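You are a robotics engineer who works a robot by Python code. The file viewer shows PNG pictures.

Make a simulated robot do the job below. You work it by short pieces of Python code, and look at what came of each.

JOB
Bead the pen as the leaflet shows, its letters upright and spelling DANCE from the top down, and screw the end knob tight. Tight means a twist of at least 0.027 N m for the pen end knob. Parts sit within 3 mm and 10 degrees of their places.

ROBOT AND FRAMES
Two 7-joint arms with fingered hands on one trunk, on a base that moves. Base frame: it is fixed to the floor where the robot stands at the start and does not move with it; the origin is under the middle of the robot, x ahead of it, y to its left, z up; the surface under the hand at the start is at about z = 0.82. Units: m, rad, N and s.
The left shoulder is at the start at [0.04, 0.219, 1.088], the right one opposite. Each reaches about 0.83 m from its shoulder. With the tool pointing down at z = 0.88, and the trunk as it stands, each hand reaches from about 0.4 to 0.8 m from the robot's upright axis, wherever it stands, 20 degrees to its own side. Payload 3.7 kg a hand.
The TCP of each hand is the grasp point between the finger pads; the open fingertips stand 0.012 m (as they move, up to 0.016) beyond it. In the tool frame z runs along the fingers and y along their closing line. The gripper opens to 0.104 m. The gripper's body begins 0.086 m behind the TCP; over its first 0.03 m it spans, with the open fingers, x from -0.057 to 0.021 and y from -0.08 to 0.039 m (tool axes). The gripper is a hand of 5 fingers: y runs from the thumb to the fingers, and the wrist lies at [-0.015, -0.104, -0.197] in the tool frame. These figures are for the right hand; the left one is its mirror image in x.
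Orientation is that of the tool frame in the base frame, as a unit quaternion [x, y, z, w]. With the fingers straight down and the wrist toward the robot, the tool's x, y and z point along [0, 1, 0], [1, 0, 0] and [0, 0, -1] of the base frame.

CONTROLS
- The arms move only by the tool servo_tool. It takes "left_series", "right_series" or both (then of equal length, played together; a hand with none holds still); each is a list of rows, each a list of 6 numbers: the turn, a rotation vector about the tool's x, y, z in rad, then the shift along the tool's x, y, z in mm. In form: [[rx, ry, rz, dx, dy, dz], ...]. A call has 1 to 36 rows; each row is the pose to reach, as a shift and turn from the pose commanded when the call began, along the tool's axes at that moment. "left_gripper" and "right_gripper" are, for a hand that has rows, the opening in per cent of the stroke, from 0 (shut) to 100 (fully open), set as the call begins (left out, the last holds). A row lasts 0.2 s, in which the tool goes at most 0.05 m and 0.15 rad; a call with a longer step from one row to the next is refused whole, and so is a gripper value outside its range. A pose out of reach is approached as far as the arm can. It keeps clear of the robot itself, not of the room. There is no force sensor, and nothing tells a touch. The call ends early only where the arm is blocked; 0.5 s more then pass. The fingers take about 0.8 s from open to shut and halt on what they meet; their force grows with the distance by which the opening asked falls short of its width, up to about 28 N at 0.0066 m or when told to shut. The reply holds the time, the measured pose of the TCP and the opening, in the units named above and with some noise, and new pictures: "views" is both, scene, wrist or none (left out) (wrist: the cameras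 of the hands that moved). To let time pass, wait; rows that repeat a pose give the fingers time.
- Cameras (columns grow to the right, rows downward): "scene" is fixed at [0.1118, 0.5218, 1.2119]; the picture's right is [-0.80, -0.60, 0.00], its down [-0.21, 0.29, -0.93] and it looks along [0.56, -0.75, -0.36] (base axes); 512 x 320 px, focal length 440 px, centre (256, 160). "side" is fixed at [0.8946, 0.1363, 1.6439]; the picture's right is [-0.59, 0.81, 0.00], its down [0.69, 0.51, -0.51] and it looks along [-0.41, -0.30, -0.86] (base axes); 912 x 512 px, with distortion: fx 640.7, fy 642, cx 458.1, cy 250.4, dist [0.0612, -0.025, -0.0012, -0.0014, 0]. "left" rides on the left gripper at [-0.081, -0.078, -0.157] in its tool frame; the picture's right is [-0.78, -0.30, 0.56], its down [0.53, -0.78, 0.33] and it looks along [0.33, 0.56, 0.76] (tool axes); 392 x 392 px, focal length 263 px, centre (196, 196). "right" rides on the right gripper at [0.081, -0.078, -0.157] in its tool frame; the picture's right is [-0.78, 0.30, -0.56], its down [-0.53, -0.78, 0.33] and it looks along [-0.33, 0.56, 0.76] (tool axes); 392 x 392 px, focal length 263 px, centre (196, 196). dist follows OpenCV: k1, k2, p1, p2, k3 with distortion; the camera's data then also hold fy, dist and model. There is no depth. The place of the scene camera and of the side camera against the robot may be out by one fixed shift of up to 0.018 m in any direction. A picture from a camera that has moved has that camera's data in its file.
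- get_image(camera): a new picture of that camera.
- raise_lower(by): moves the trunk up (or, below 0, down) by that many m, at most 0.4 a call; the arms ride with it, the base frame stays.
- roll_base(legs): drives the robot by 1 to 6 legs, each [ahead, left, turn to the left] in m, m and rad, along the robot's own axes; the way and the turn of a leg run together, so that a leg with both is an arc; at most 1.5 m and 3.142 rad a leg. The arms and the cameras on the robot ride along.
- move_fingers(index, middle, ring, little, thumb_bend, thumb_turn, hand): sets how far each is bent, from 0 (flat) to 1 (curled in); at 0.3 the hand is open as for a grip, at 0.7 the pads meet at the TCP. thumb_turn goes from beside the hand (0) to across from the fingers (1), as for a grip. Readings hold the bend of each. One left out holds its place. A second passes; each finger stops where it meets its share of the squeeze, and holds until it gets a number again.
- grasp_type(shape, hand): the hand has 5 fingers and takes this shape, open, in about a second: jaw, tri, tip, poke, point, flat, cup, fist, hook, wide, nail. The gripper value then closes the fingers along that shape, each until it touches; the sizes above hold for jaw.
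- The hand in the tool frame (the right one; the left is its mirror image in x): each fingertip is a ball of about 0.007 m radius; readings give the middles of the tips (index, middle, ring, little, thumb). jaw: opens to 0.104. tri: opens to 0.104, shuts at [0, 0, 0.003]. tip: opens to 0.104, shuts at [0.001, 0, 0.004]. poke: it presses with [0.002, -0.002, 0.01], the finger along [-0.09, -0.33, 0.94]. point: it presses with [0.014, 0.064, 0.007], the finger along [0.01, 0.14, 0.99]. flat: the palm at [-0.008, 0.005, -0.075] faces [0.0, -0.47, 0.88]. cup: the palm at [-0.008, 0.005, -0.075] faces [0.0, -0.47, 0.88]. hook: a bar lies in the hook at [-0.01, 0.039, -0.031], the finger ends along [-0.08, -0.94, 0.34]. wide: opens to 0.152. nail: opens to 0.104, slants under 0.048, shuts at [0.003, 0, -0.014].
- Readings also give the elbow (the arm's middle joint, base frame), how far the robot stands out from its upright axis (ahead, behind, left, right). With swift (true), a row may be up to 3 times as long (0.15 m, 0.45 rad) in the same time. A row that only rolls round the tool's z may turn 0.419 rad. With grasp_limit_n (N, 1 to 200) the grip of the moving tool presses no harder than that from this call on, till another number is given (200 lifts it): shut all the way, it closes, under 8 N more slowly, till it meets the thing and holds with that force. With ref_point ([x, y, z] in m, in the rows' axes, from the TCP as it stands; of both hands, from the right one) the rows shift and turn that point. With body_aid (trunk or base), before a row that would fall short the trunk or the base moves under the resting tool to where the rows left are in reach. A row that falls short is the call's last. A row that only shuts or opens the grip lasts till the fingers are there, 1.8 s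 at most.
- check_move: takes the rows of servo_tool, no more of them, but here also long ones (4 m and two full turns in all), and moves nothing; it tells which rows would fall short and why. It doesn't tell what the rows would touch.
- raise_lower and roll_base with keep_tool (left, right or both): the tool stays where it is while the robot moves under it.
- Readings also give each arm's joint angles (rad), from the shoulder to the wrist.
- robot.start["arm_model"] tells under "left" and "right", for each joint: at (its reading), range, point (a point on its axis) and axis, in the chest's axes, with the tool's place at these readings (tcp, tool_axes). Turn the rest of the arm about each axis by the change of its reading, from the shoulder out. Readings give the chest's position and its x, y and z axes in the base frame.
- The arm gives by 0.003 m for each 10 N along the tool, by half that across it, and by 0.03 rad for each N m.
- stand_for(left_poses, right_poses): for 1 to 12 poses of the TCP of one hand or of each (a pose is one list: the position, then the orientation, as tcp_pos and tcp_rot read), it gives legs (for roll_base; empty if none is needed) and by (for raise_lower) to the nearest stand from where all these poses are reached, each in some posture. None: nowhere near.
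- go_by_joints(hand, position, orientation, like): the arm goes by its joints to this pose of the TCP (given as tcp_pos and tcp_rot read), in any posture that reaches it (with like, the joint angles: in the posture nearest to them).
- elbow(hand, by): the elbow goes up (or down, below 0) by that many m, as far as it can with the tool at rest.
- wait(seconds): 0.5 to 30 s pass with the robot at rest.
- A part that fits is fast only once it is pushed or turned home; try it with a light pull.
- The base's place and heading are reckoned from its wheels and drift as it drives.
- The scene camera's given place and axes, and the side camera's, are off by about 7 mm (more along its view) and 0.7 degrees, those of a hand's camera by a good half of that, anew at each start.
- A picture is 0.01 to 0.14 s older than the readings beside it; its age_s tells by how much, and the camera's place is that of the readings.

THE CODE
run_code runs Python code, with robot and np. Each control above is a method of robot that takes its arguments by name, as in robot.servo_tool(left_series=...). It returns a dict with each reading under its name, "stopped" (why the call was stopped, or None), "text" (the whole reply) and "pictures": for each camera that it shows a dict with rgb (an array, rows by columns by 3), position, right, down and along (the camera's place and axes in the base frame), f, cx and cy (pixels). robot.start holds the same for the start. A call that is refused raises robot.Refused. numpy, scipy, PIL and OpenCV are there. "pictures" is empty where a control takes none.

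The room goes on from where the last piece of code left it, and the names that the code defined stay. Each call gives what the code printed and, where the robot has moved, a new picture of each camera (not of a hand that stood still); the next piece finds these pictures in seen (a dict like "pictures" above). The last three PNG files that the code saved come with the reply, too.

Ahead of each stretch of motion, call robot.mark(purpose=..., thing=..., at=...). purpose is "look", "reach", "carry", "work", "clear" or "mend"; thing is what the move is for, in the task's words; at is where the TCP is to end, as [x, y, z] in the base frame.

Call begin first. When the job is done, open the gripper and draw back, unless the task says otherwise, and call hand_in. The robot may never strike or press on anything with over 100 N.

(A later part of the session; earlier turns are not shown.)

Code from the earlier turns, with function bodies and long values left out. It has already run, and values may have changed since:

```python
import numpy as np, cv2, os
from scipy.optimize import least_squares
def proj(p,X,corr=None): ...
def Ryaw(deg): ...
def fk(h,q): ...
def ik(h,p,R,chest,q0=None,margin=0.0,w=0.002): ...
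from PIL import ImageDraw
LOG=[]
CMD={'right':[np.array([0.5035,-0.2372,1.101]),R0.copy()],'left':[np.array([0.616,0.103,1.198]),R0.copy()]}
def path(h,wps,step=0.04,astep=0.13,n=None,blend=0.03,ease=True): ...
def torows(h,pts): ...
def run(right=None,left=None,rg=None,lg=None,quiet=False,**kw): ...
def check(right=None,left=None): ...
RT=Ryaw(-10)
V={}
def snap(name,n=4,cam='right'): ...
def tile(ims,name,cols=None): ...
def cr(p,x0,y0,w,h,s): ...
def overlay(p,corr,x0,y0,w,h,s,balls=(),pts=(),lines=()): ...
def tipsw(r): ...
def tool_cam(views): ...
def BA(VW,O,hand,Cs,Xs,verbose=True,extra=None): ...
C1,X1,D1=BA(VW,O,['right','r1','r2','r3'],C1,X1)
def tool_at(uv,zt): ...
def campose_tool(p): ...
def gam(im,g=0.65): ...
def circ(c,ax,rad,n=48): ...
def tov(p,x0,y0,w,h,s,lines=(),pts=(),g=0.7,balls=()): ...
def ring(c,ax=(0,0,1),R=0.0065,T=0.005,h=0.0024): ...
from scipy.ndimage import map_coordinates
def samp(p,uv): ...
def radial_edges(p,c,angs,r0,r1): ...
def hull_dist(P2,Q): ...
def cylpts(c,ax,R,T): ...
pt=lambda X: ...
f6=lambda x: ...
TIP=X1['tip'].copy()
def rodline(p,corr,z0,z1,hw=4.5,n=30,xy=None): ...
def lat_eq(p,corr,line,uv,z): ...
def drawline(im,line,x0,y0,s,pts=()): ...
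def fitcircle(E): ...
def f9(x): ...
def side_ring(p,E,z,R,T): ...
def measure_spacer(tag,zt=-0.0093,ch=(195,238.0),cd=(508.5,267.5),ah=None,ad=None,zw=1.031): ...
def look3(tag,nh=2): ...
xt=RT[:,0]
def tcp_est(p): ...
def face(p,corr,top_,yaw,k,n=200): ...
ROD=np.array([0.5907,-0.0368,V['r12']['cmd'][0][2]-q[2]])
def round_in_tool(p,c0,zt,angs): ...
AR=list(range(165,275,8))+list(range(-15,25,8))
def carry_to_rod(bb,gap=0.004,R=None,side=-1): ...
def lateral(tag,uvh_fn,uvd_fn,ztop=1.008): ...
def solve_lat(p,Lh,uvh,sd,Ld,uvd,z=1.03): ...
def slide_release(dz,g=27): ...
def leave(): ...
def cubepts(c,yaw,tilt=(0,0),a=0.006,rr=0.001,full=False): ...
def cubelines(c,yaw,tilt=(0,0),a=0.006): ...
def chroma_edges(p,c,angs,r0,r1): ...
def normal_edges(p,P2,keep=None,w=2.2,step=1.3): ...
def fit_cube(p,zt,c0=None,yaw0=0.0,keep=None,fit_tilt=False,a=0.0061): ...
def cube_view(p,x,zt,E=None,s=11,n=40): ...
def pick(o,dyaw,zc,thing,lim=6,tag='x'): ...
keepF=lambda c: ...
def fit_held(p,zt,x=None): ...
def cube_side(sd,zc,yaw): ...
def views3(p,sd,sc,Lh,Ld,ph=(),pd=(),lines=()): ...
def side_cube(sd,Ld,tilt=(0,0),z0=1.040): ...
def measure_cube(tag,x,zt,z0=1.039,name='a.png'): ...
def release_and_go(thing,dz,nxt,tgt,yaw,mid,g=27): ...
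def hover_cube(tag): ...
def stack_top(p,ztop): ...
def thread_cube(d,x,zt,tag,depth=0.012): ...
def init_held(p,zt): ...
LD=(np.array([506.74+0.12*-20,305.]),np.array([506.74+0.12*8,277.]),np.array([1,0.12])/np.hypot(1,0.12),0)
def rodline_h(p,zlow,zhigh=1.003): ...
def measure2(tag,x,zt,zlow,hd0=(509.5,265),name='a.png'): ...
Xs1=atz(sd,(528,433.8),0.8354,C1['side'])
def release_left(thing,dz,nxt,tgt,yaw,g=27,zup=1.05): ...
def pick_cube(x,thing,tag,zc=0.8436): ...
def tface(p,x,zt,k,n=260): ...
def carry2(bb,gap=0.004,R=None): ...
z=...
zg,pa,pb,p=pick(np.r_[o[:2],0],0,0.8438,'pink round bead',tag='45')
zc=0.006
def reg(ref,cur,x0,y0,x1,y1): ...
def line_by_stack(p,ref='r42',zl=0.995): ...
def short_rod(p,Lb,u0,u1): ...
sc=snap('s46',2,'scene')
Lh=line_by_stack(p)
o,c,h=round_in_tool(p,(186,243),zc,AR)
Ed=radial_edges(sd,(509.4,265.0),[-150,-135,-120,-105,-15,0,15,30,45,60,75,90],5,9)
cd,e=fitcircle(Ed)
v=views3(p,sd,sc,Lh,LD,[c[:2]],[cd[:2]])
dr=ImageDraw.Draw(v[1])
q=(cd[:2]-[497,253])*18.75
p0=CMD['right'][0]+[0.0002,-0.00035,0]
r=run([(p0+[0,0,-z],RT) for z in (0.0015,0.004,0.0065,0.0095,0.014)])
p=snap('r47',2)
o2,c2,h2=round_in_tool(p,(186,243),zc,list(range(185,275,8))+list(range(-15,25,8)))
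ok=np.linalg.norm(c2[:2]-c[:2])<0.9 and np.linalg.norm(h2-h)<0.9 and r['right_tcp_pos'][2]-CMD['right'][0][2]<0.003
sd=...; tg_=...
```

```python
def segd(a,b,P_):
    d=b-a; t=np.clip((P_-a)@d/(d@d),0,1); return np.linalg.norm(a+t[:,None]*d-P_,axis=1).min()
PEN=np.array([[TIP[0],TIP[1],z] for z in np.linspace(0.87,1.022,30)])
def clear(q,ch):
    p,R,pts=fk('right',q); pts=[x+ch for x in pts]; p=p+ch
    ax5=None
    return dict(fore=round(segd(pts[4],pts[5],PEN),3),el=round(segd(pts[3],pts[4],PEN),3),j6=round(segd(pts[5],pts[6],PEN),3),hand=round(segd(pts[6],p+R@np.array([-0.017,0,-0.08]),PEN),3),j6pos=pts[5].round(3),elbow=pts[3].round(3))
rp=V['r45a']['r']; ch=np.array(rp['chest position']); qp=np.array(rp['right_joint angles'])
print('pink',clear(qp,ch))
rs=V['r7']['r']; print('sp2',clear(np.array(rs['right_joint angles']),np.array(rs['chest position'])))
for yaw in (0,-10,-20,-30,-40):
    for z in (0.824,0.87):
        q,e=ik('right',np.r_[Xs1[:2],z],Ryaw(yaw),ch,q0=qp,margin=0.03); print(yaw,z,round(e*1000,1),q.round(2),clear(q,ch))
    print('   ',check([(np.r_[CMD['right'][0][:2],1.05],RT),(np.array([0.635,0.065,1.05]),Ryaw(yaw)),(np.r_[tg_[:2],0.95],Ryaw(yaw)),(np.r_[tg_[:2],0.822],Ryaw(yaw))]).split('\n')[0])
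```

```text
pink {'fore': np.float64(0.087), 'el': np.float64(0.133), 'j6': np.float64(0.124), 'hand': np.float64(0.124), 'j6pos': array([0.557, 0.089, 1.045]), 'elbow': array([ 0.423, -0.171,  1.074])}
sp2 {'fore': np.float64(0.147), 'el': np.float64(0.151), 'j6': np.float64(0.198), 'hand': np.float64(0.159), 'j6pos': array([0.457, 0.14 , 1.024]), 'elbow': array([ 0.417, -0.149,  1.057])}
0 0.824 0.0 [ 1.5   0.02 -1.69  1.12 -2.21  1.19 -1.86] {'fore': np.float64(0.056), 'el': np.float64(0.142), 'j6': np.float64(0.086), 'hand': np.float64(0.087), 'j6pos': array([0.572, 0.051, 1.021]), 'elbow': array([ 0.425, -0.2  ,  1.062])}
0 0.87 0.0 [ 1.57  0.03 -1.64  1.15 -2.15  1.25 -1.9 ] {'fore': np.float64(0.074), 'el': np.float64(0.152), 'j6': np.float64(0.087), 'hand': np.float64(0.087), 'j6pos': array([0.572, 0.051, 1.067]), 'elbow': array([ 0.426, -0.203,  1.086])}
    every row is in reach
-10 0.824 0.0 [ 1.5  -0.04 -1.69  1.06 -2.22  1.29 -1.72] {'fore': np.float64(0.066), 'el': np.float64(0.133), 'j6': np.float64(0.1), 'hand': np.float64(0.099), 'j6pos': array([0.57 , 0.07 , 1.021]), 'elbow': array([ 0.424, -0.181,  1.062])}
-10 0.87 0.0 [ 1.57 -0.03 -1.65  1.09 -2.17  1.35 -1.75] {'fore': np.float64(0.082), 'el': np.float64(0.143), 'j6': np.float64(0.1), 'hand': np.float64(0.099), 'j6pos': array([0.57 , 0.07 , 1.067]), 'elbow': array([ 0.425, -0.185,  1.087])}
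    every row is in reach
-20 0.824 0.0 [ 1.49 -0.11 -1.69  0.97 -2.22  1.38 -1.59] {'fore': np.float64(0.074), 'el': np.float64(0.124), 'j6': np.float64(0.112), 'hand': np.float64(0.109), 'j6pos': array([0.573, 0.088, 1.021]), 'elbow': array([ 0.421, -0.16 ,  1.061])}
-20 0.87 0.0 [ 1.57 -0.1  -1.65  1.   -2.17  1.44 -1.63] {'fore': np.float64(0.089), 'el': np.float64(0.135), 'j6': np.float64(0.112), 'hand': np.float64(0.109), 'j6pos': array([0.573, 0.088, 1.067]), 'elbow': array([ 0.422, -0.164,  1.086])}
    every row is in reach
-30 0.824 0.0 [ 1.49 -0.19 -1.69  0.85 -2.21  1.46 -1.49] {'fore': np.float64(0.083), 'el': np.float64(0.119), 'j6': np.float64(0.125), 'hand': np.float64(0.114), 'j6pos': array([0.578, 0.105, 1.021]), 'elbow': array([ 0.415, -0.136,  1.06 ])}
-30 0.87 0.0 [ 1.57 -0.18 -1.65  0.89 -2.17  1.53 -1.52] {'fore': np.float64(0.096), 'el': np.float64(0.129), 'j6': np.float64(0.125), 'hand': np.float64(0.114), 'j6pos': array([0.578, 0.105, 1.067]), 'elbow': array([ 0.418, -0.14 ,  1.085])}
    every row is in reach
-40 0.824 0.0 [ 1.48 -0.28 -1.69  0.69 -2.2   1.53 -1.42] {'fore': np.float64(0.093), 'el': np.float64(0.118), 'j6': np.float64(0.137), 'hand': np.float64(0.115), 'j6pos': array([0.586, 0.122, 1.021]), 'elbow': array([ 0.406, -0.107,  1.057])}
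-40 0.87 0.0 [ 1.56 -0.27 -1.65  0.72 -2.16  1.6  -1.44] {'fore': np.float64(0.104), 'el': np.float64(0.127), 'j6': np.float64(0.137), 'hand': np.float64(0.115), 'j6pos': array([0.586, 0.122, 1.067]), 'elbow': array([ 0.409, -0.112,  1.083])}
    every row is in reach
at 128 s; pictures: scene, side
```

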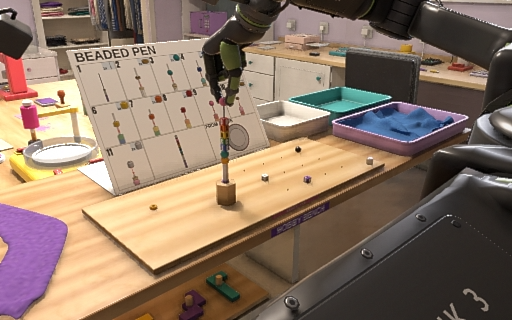

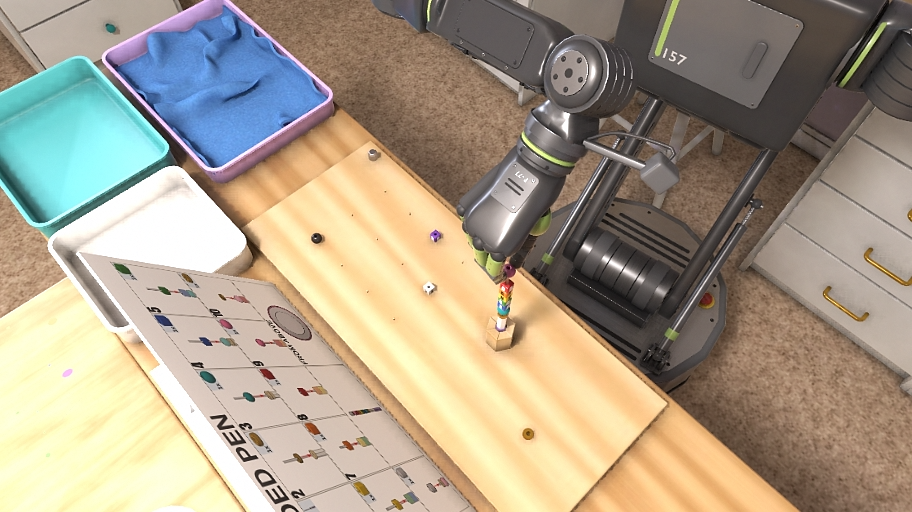

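```python
YS=-35; RS=Ryaw(YS)
slide_release(0.019)
p0=CMD['right'][0].copy()
robot.mark(purpose='clear',thing='pink round bead',at=[float(p0[0]),float(p0[1]),1.055])
r=run([(p0,RT)],rg=27,quiet=True)
p=snap('rel5',2); sc=snap('srel5',2,'scene'); tile([gam(cr(p,125,215,100,65,6),.8),gam(cr(sc,205,95,40,78,5),.8)],'b.png')
tg_=np.r_[Xs1[:2]+[0.001,-0.0015]-(RS@np.array([0.0022,0,0]))[:2],0.885]
robot.mark(purpose='reach',thing='second gold spacer bead',at=[float(tg_[0]),float(tg_[1]),0.825])
r=run(path('right',[(np.r_[p0[:2],1.058],RT),(np.array([0.66,0.05,1.055]),Ryaw(-28)),(np.r_[tg_[:2],0.98],RS),(tg_,RS)],step=0.035,blend=0.03))
r=robot.grasp_type(shape='nail',hand='right'); LOG.append(r)
r=run(path('right',[(np.r_[tg_[:2],0.848],RS)],n=7),rg=24)
p=snap('r48',3); sc=snap('s48',2,'scene')
z=(tcp_est(p)[2]*2+0.849)/3
tile([tov(p,155,195,90,90,6),gam(cr(sc,130,180,54,54,10),.8)],'a.png')
```

```text
t 133.1 stopped None
right [0.6759 0.0625 0.8857] rpy [  0.11   0.2  -35.23] w 0.0296 q [1.623, -0.204, -1.689, 0.845, -2.087, 1.567, -1.463]
  tips [[0.0001, 0.0219, 0.0041], [-0.0081, -0.0043, -0.0478], [-0.0254, -0.0067, -0.0565], [-0.037, -0.0086, -0.0617], [0.0001, -0.0221, 0.0025]] bend [0.58, 0.93, 0.95, 0.96, 0.59, 1.0]
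  chest [0.0715, 0.0035, 1.0875] base [0.0656, -0.0005, -0.003] elbow [0.4159, -0.1373, 1.1003]
  meas-cmd mm [ 0.2 -0.4  0.7]
t 135.9 stopped None
right [0.6737 0.0642 0.8494] rpy [  0.11   0.2  -35.13] w 0.0256 q [1.534, -0.213, -1.669, 0.831, -2.176, 1.546, -1.445]
  tips [[0.0017, 0.0185, -0.0141], [-0.0081, -0.0043, -0.0478], [-0.0253, -0.0069, -0.0557], [-0.037, -0.0086, -0.0617], [0.0012, -0.0214, -0.0153]] bend [0.72, 0.93, 0.95, 0.96, 0.5, 1.0]
  chest [0.0714, 0.0037, 1.0873] base [0.0656, -0.0005, -0.003] elbow [0.4137, -0.1339, 1.0752]
  meas-cmd mm [-2.   1.3  1.4]
at 136 s; pictures: scene, right, side, b.png, a.png
```

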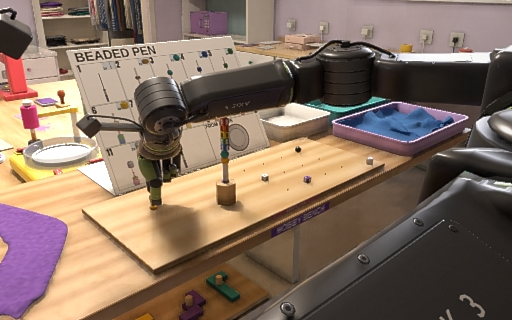

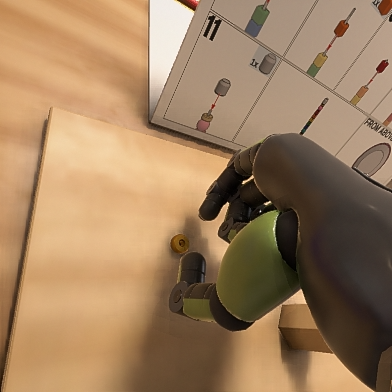

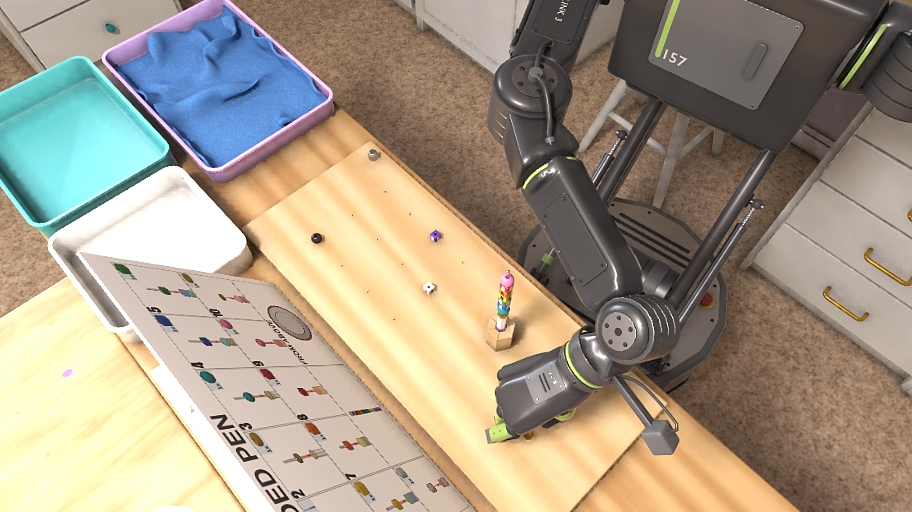

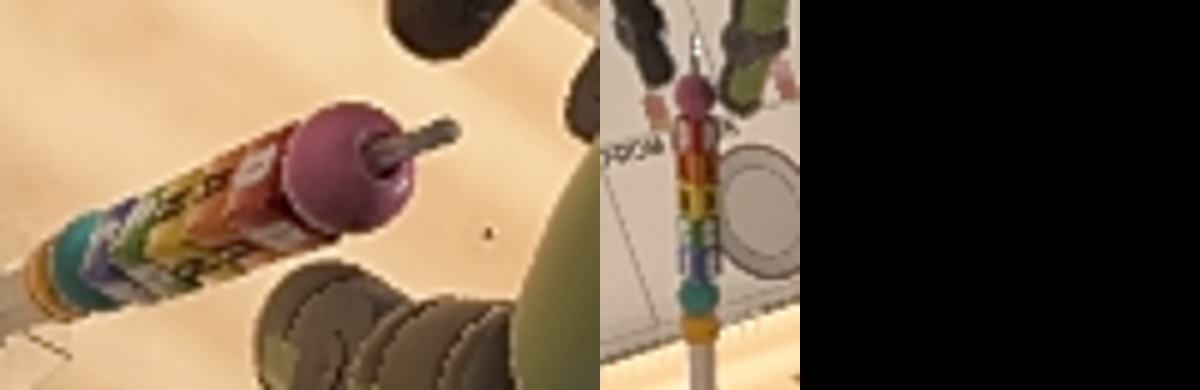

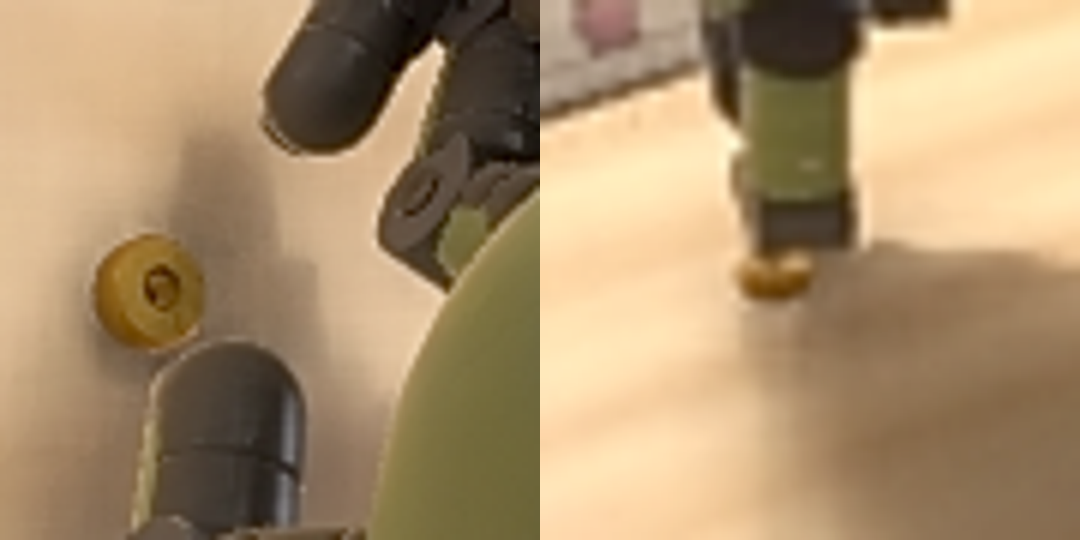

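```python
E=radial_edges(p,(180,243.7),range(0,360,12),7,12); ztop=z-0.8378
s=least_squares(lambda x:hull_dist(pt(cylpts([x[0],x[1],ztop],[0,0,1],0.0067,0.005)),E),[0.002,0],x_scale=1e-3,loss='cauchy',f_scale=0.3); print(s.x*1000,np.median(np.abs(s.fun)))
tgt=CMD['right'][0]+RS@(np.r_[s.x,0]-[0.0019,-0.0006,0]); tgt[2]=0.8232
r=run([(np.r_[tgt[:2],z_],RS) for z_ in (0.842,0.833,0.827,0.8245,0.8232)])
pa=snap('r49a',2)
r=run([(tgt,RS)],rg=0,grasp_limit_n=5)
pb=snap('r49b',2)
robot.mark(purpose='carry',thing='second gold spacer bead onto the pen rod',at=[0.591,-0.035,1.01])
r=run([(tgt+[0,0,z_],RS) for z_ in (0.006,0.014,0.022,0.030,0.04)])
p=snap('r49c',4)
tile([tov(q,176,216,42,42,10) for q in (pa,pb,p)],'a.png')
```

```text
[1.5589 0.1226] 0.12302108013703617
t 137.2 stopped None
right [0.6752 0.0637 0.8256] rpy [  0.21   0.15 -35.13] w 0.0253 q [1.496, -0.218, -1.693, 0.812, -2.196, 1.508, -1.431]
  tips [[0.0017, 0.0185, -0.0141], [-0.0085, -0.0048, -0.047], [-0.0253, -0.0069, -0.0557], [-0.0358, -0.0079, -0.0613], [0.0027, -0.021, -0.0142]] bend [0.71, 0.93, 0.95, 0.96, 0.5, 1.0]
  chest [0.0714, 0.0037, 1.0873] base [0.0656, -0.0005, -0.003] elbow [0.4129, -0.1316, 1.0598]
  meas-cmd mm [-0.9  1.5  2.4]
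t 138.7 stopped None
right [0.6741 0.0638 0.8265] rpy [  0.15   0.05 -35.23] w 0.0093 q [1.496, -0.218, -1.693, 0.812, -2.194, 1.51, -1.431]
  tips [[0.0039, 0.0108, -0.0142], [-0.0086, -0.0043, -0.0512], [-0.0246, -0.0079, -0.0594], [-0.0362, -0.0068, -0.0648], [0.0033, -0.0135, -0.0157]] bend [0.74, 0.96, 0.98, 0.99, 0.5, 1.0]
  chest [0.0711, 0.0035, 1.0873] base [0.0656, -0.0005, -0.003] elbow [0.4129, -0.1312, 1.0624]
  meas-cmd mm [-2.   1.6  3.3]
t 140.1 stopped None
right [0.6749 0.0637 0.8646] rpy [  0.11   0.2  -35.08] w 0.008 q [1.564, -0.204, -1.662, 0.845, -2.155, 1.564, -1.454]
  tips [[0.0032, 0.0105, -0.0143], [-0.0089, -0.0025, -0.0569], [-0.0248, -0.0063, -0.0641], [-0.0365, -0.006, -0.069], [0.0029, -0.0129, -0.0149]] bend [0.74, 1.0, 1.0, 1.0, 0.5, 1.0]
  chest [0.0714, 0.0036, 1.0873] base [0.0656, -0.0005, -0.003] elbow [0.4171, -0.1362, 1.0839]
  meas-cmd mm [-1.2  1.5  1.4]
at 140 s; pictures: scene, right, side, a.png
```

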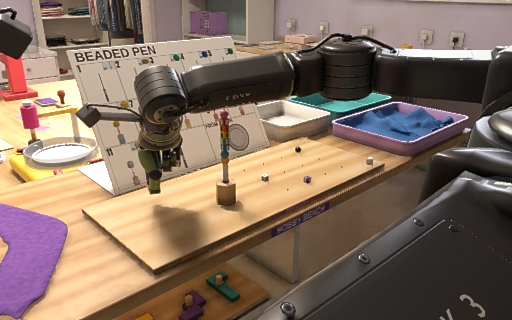

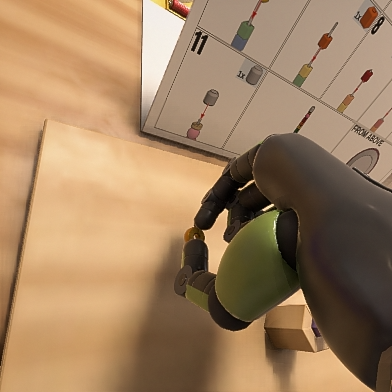

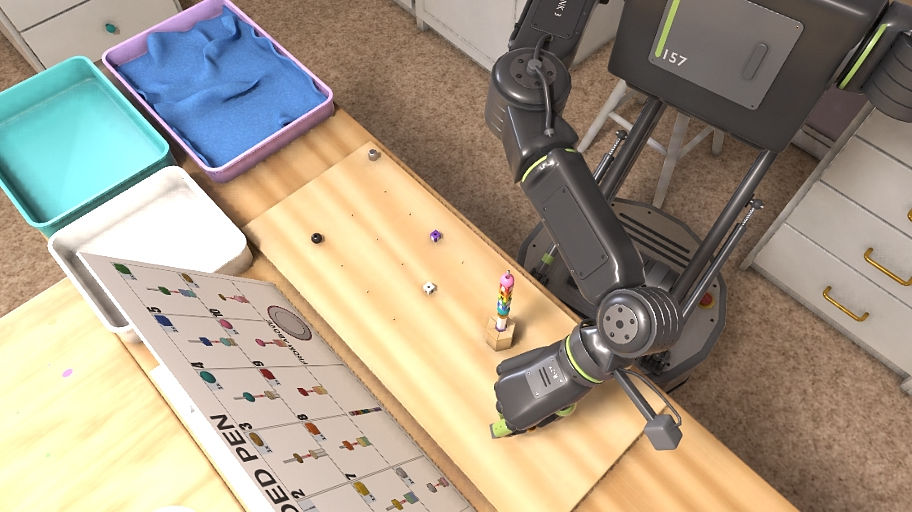

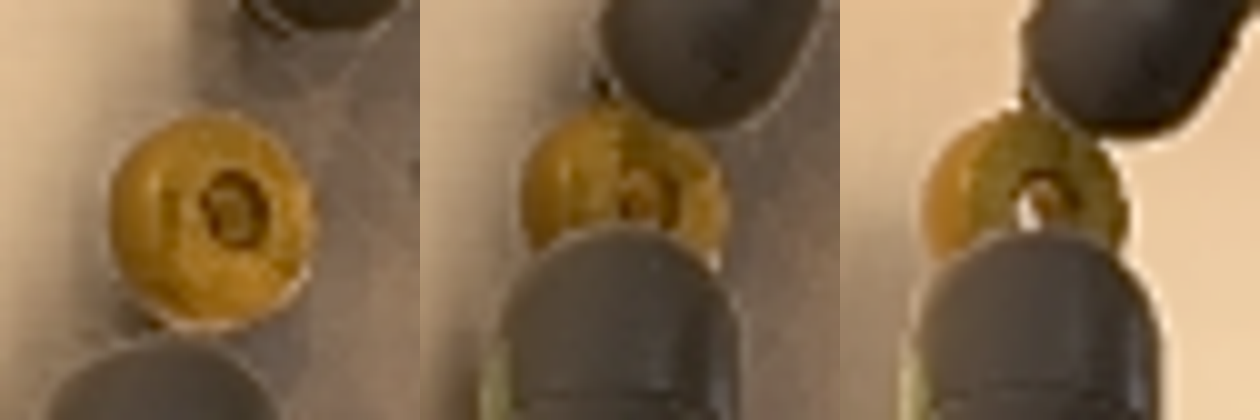

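```python
def fit_sp(p,zt=-0.0093,ch=(194.5,237.3)):
    E=radial_edges(p,ch,list(range(178,256,7))+list(range(-40,12,7)),7.5,13)
    s=least_squares(lambda x:np.r_[hull_dist(pt(cylpts([x[0],x[1],zt],[x[2],x[3],1],0.0067,0.005)),E),(x[2:]+0.03)*5],[0.002,0,0,0],x_scale=[1e-3,1e-3,.1,.1],loss='soft_l1',f_scale=0.3)
    print('spacer tool',s.x[:2]*1000,np.degrees(s.x[2:]),np.median(np.abs(s.fun)).round(2)); return s.x
xs=fit_sp(p); fit_sp(V['r10'],ch=(195,238))
bb=np.r_[xs[:2],-0.0093]+0.005*np.r_[xs[2:],1]
ROD[:2]=[0.5918,-0.0364]
tgt=ROD+[0,0,0.0055]-RT@bb; p0=CMD['right'][0]
pr=path('right',[(np.r_[p0[:2],0.97],RS),(np.array([0.655,0.04,1.035]),Ryaw(-27)),(np.array([0.61,-0.018,1.045]),Ryaw(-13)),(np.r_[tgt[:2],1.04],RT),(tgt+[0,0,0.003],RT)],step=0.03,blend=0.018)
pr+=[(tgt+[0,0,0.001],RT),(tgt,RT)]
r=run(pr)
p=snap('r50',5); sd=snap('d50',3,'side'); sc=snap('s50',3,'scene')
xs=fit_sp(p); uvh=pt(np.r_[xs[:2],-0.0093]+0.0035*np.r_[xs[2:],1])
Ed=radial_edges(sd,(508.7,266.5),[-140,-125,-110,-95,-10,5,20,35,50],4.5,8.5); uvd,f=side_ring(sd,Ed,1.033,0.0067,0.005); print(f)
Ep=radial_edges(p,(170.5,248.5),list(range(-140,-30,10))+list(range(40,110,10)),7,13); cp,e=fitcircle(Ep); print('pink',cp,e)
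vp=proj(p,np.r_[TIP[:2],-1e4],C1['right']); dd=cp[:2]-vp; dd/=np.linalg.norm(dd); Lh=(cp[:2],cp[:2]+dd*20,np.array([-dd[1],dd[0]]),0)
d=solve_lat(p,Lh,uvh,sd,LD,uvd)
tile([drawline(tov(p,158,218,52,45,10),Lh,158,218,10,[uvh,cp[:2]]),drawline(gam(cr(sd,497,256,24,24,18.75),.7),LD,497,256,18.75,[uvd]),gam(cr(sc,209,86,30,30,15),.7)],'a.png')
```

```text
spacer tool [ 2.3931 -0.0413] [-2.4614 -2.3001] 0.07
spacer tool [ 1.6945 -0.9767] [-2.5173 -3.4286] 0.09
t 143.2 stopped None
right [ 0.592  -0.0362  1.0253] rpy [ 0.13  0.34 -9.98] w 0.0079 q [1.845, 0.36, -1.477, 1.669, -1.939, 1.667, -1.707]
  tips [[0.0032, 0.0105, -0.0143], [-0.0089, -0.0025, -0.0569], [-0.0248, -0.0063, -0.0641], [-0.0365, -0.006, -0.069], [0.0029, -0.0129, -0.0149]] bend [0.74, 1.0, 1.0, 1.0, 0.5, 1.0]
  chest [0.0713, 0.0019, 1.0877] base [0.0656, -0.0005, -0.003] elbow [0.4031, -0.3113, 1.1713]
  meas-cmd mm [0.3 2.4 2.1]
spacer tool [ 2.5665 -0.0448] [-2.8236 -1.5105] 0.08
[-0.1  0.  -0.   0.  -3.4  0.2  0.  -0.   0.   0. ]
pink [171.5627 246.7343  10.6182] 0.44532291168737115
lat mm [-0.33, 1.73] bead-rod [-0.7359  1.5731]
at 143 s; pictures: scene, right, side, a.png
```

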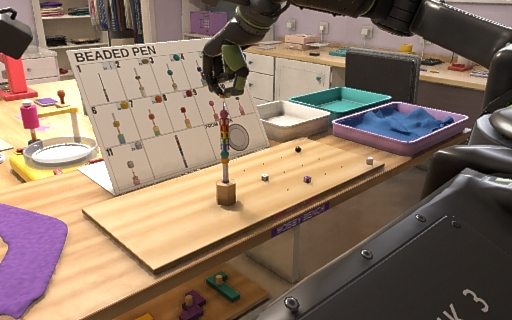

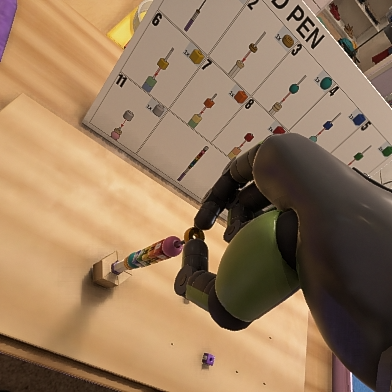

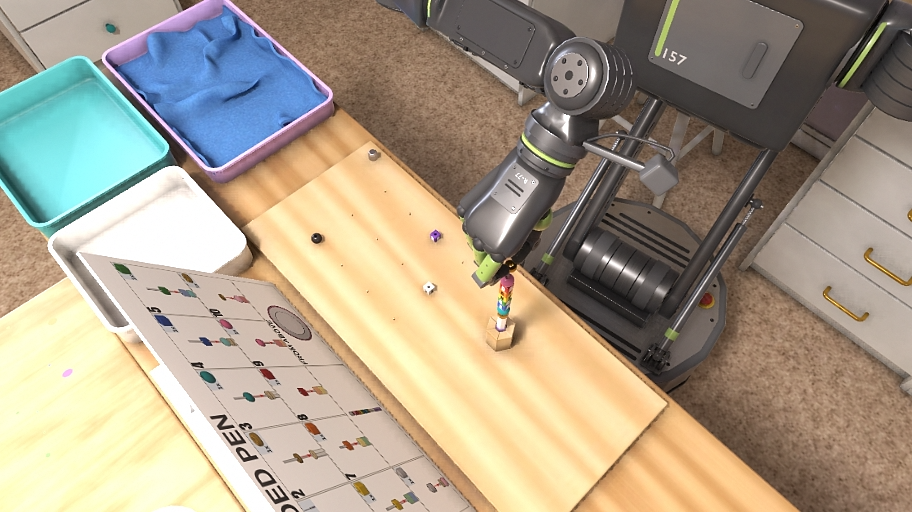

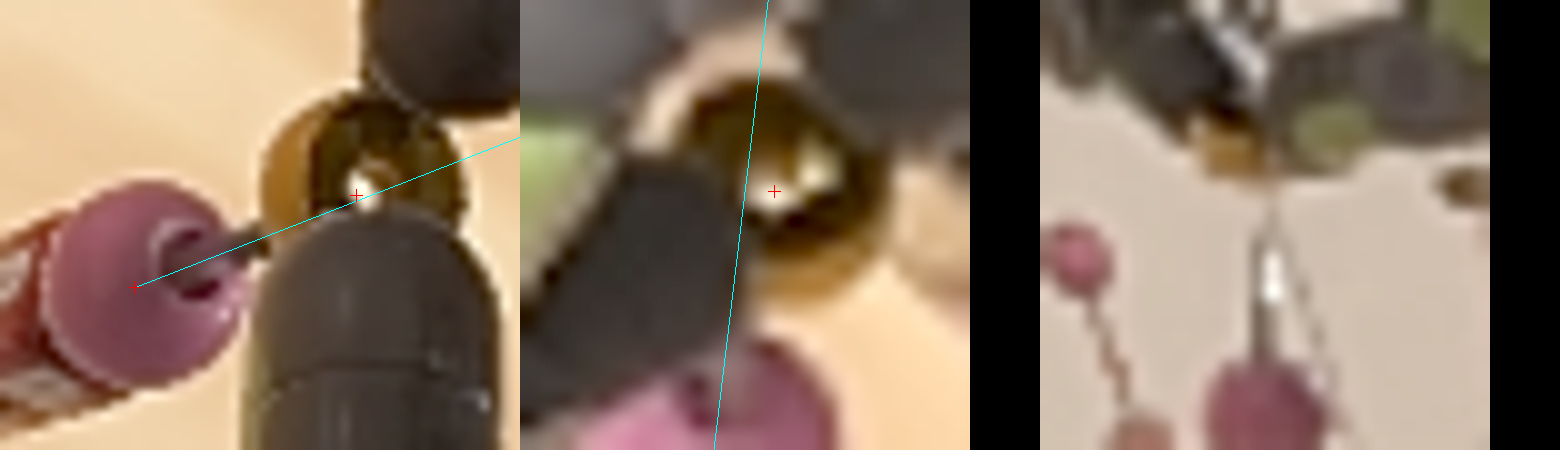

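```python
def meas_sp(tag,cd0,name):
    p=snap('r'+tag,4); sd=snap('d'+tag,3,'side'); sc=snap('s'+tag,2,'scene')
    xs=fit_sp(p); uvh=pt(np.r_[xs[:2],-0.0093]+0.0035*np.r_[xs[2:],1])
    Ed=radial_edges(sd,cd0,[-140,-125,-110,-95,-10,5,20,35,50],4.5,8.5); uvd,f=side_ring(sd,Ed,1.031,0.0067,0.005); print(f)
    Ep=radial_edges(p,(173,246),list(range(-140,-50,8))+list(range(50,115,8)),8,13); cp,e=fitcircle(Ep); print('pink',cp,e)
    vp=proj(p,np.r_[TIP[:2],-1e4],C1['right']); dd=cp[:2]-vp; dd/=np.linalg.norm(dd); Lh=(cp[:2],cp[:2]+dd*20,np.array([-dd[1],dd[0]]),0)
    d=solve_lat(p,Lh,uvh,sd,LD,uvd)
    tile([drawline(tov(p,160,218,45,45,10),Lh,160,218,10,[uvh,cp[:2]]),drawline(gam(cr(sd,497,256,24,24,18.75),.7),LD,497,256,18.75,[uvd]),gam(cr(sc,209,86,30,30,15),.7)],name)
    return d,xs
p0=CMD['right'][0]+[0.0006,-0.0015,0]
r=run([(p0+[0,0,-z_],RT) for z_ in (0.002,0.0035,0.004)])
d,xs=meas_sp('51',(508.7,267.8),'c.png')
if np.linalg.norm(d)<0.0007:
    p0=CMD['right'][0]-np.r_[d*0.7,0]
    r=run([(p0+[0,0,-z_],RT) for z_ in (0.001,0.003,0.005,0.007,0.010)])
    look3('52')
```

```text
t 143.9 stopped None
right [ 0.5929 -0.039   1.0211] rpy [ 0.13  0.34 -9.98] w 0.0079 q [1.838, 0.367, -1.48, 1.676, -1.944, 1.662, -1.705]
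  tips [[0.0032, 0.0105, -0.0143], [-0.0089, -0.0025, -0.0569], [-0.0248, -0.0063, -0.0641], [-0.0365, -0.006, -0.069], [0.0029, -0.0129, -0.0149]] bend [0.74, 1.0, 1.0, 1.0, 0.5, 1.0]
  chest [0.0714, 0.0019, 1.0877] base [0.0656, -0.0005, -0.003] elbow [0.3993, -0.3147, 1.1708]
  meas-cmd mm [0.6 1.1 1.9]
spacer tool [ 2.5616 -0.0621] [-2.9599 -1.709 ] 0.06
[-0.  -0.1 -0.1  0.2 -0.  -0.1  0.   0.  -0.1  0. ]
pink [172.0695 245.7209  10.7001] 0.3785924728162608
lat mm [0.24, -0.85] bead-rod [ 0.2937 -0.8103]
at 144 s; pictures: scene, right, side, c.png
```

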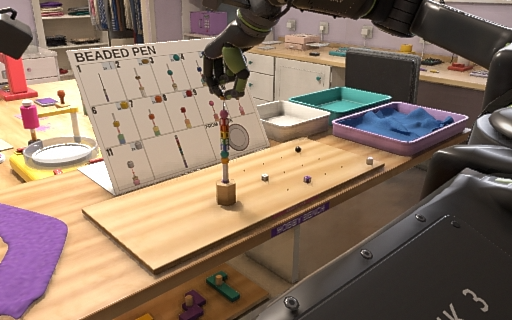

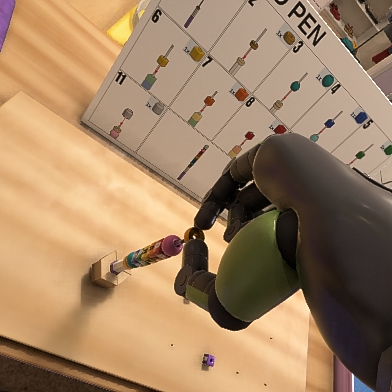

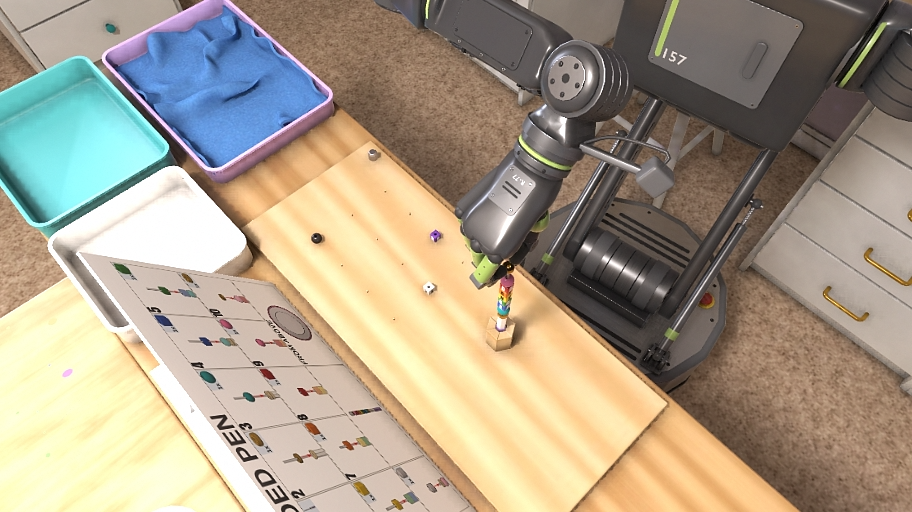

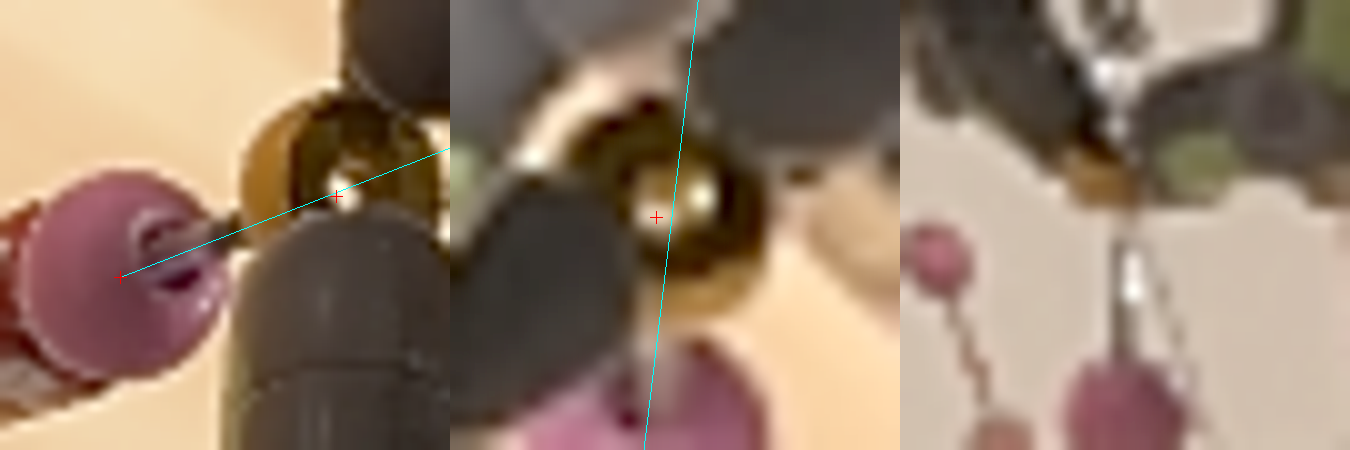

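```python
p0=CMD['right'][0]+[-0.00015,0.0005,0]
r=run([(p0+[0,0,-z_],RT) for z_ in (0.0015,0.0025)])
d,xs=meas_sp('52',(508.6,268.3),'c.png')
if np.linalg.norm(d)<0.0007:
    p0=CMD['right'][0]-np.r_[d*0.5,0]
    r=run([(p0+[0,0,-z_],RT) for z_ in (0.001,0.003,0.005,0.007,0.009)])
    look3('53')
```

```text
t 144.7 stopped None
right [ 0.5911 -0.0386  1.0192] rpy [ 0.06  0.25 -9.98] w 0.0079 q [1.833, 0.368, -1.484, 1.681, -1.95, 1.658, -1.698]
  tips [[0.0032, 0.0105, -0.0143], [-0.0089, -0.0025, -0.0569], [-0.0248, -0.0063, -0.0641], [-0.0365, -0.006, -0.069], [0.0029, -0.0129, -0.0149]] bend [0.74, 1.0, 1.0, 1.0, 0.5, 1.0]
  chest [0.0713, 0.0019, 1.0877] base [0.0656, -0.0005, -0.003] elbow [0.4031, -0.3169, 1.1687]
  meas-cmd mm [-1.   1.   2.5]
spacer tool [ 2.6329 -0.1688] [-3.6055 -0.5913] 0.12
[-0.   1.9 -0.  -0.2 -0.2  0.4  0.5 -0.1 -0.1 -0. ]
pink [173.7512 245.0928  11.1039] 0.7292382078096287
lat mm [0.22, -0.46] bead-rod [ 0.0842 -0.4757]
t 145.9 stopped None
right [ 0.5913 -0.0386  1.0083] rpy [ 0.06  0.25 -9.98] w 0.0079 q [1.819, 0.37, -1.494, 1.691, -1.963, 1.648, -1.688]
  tips [[0.0032, 0.0105, -0.0143], [-0.0089, -0.0025, -0.0569], [-0.0248, -0.0063, -0.0641], [-0.0365, -0.006, -0.069], [0.0029, -0.0129, -0.0149]] bend [0.74, 1.0, 1.0, 1.0, 0.5, 1.0]
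  chest [0.0714, 0.0019, 1.0877] base [0.0656, -0.0005, -0.003] elbow [0.4002, -0.3131, 1.1637]
  meas-cmd mm [-0.8  0.7  0.6]
at 146 s; pictures: scene, right, side, c.png, a.png
```

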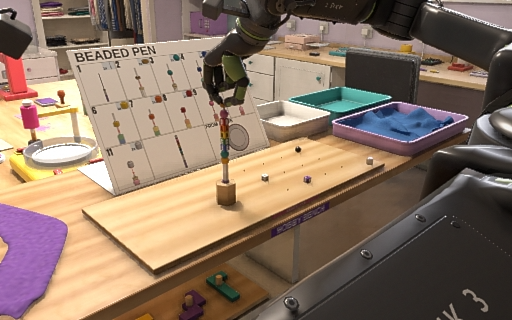

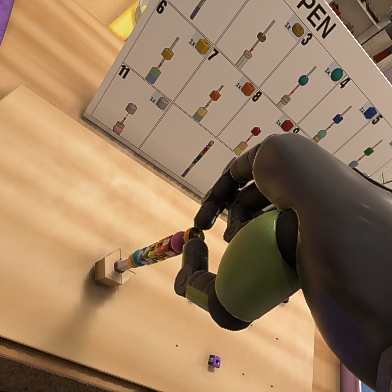

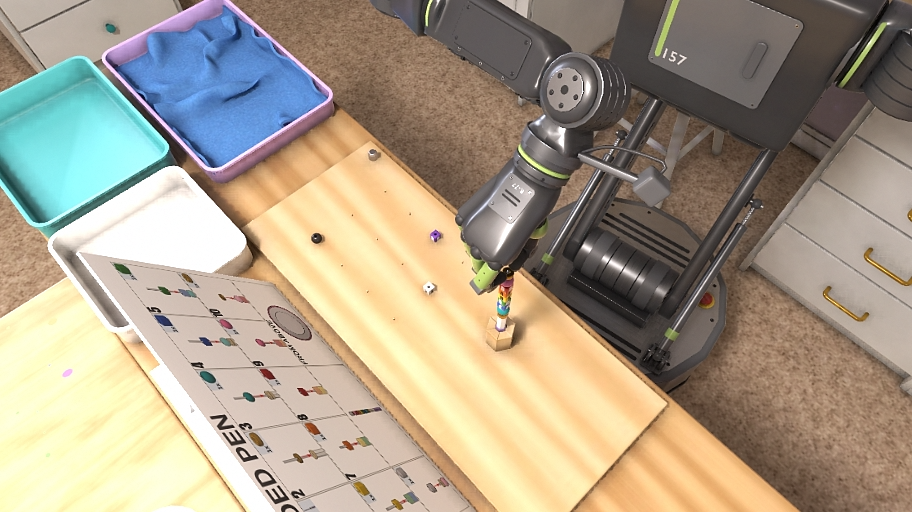

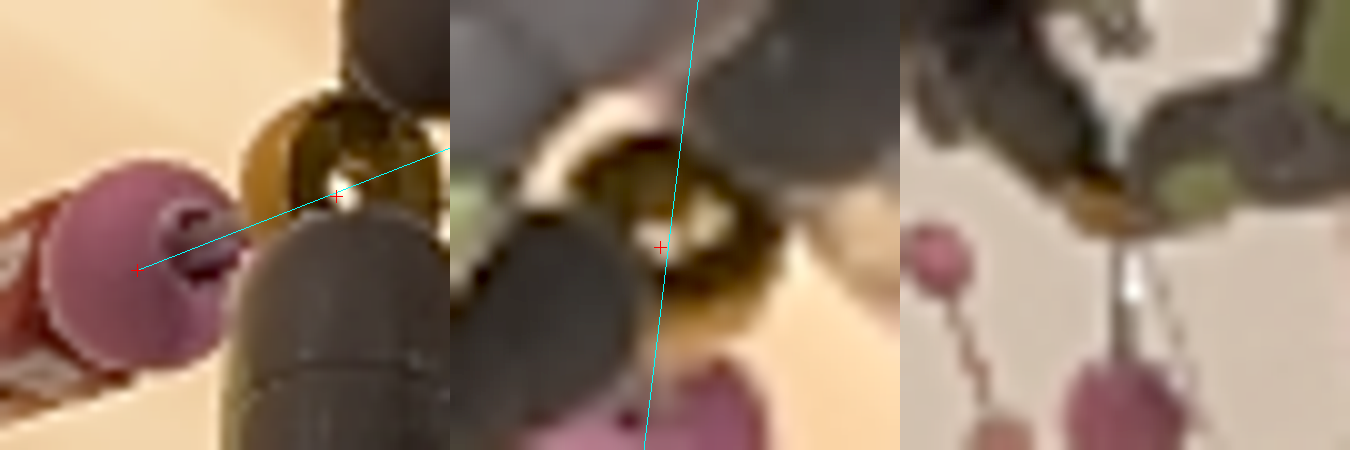

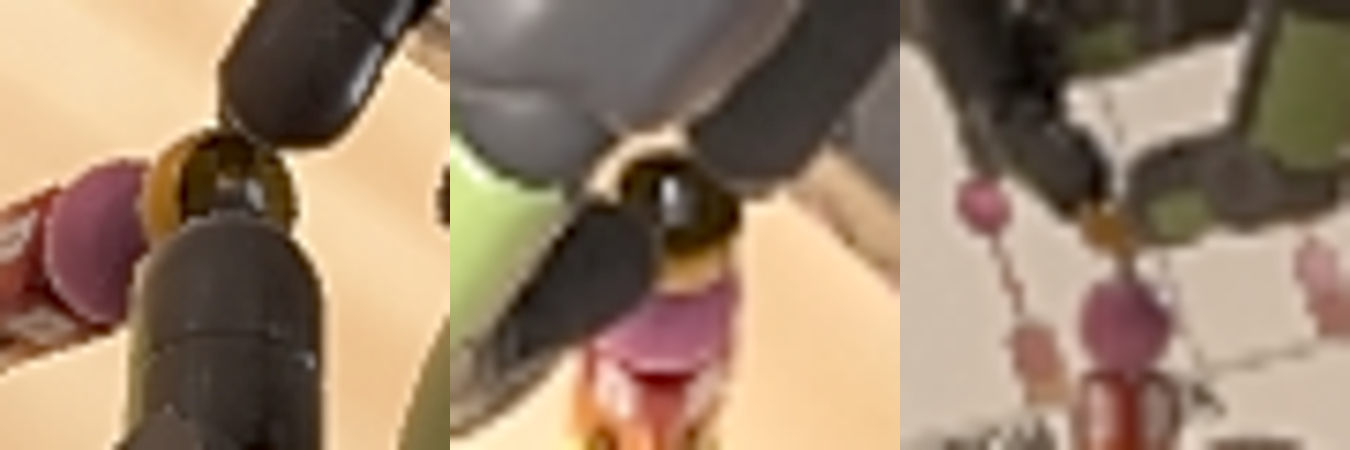

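```python
print('rod in cmd',CMD['right'][0]+RT@np.r_[xs[:2],0])
p0=CMD['right'][0].copy(); r=run([(p0-[0,0,0.002],RT),(p0-[0,0,0.0032],RT)],quiet=True)
p0=CMD['right'][0].copy()
robot.mark(purpose='clear',thing='second gold spacer bead',at=list(map(float,p0-0.045*xt+[0,0,0.02])))
r=run([(p0,RT)],rg=36)
p=snap('r54',3); sc=snap('s54',3,'scene'); tile([gam(cr(p,150,210,80,65,6),.8),gam(cr(sc,205,95,40,78,5),.8)],'b.png')
tile([gam(cr(V['r26'],45,140,110,110,6),.8),gam(cr(V['r21'],125,70,100,100,6.6),.8)],'c.png')
tile([gam(cr(V['r14'],268,296,36,36,12),.8),gam(cr(V['r48'],195,75,70,66,6.5),.8),gam(cr(V['r49c'],228,55,40,40,10),.8)],'a.png')
```

```text
rod in cmd [ 0.5924 -0.0367  1.0077]
t 147.9 stopped None
right [ 0.5907 -0.0401  1.0067] rpy [ 0.06  0.25 -9.98] w 0.0368 q [1.813, 0.372, -1.497, 1.696, -1.967, 1.646, -1.682]
  tips [[0.0012, 0.0258, -0.014], [-0.0092, -0.0041, -0.0482], [-0.0252, -0.0065, -0.0567], [-0.0361, -0.0082, -0.0613], [0.0009, -0.0276, -0.0152]] bend [0.66, 0.93, 0.95, 0.97, 0.45, 1.0]
  chest [0.0714, 0.0019, 1.0877] base [0.0656, -0.0005, -0.003] elbow [0.4033, -0.3163, 1.1627]
  meas-cmd mm [-1.4 -0.8  2.2]
at 148 s; pictures: scene, right, side, b.png, c.png, a.png
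```

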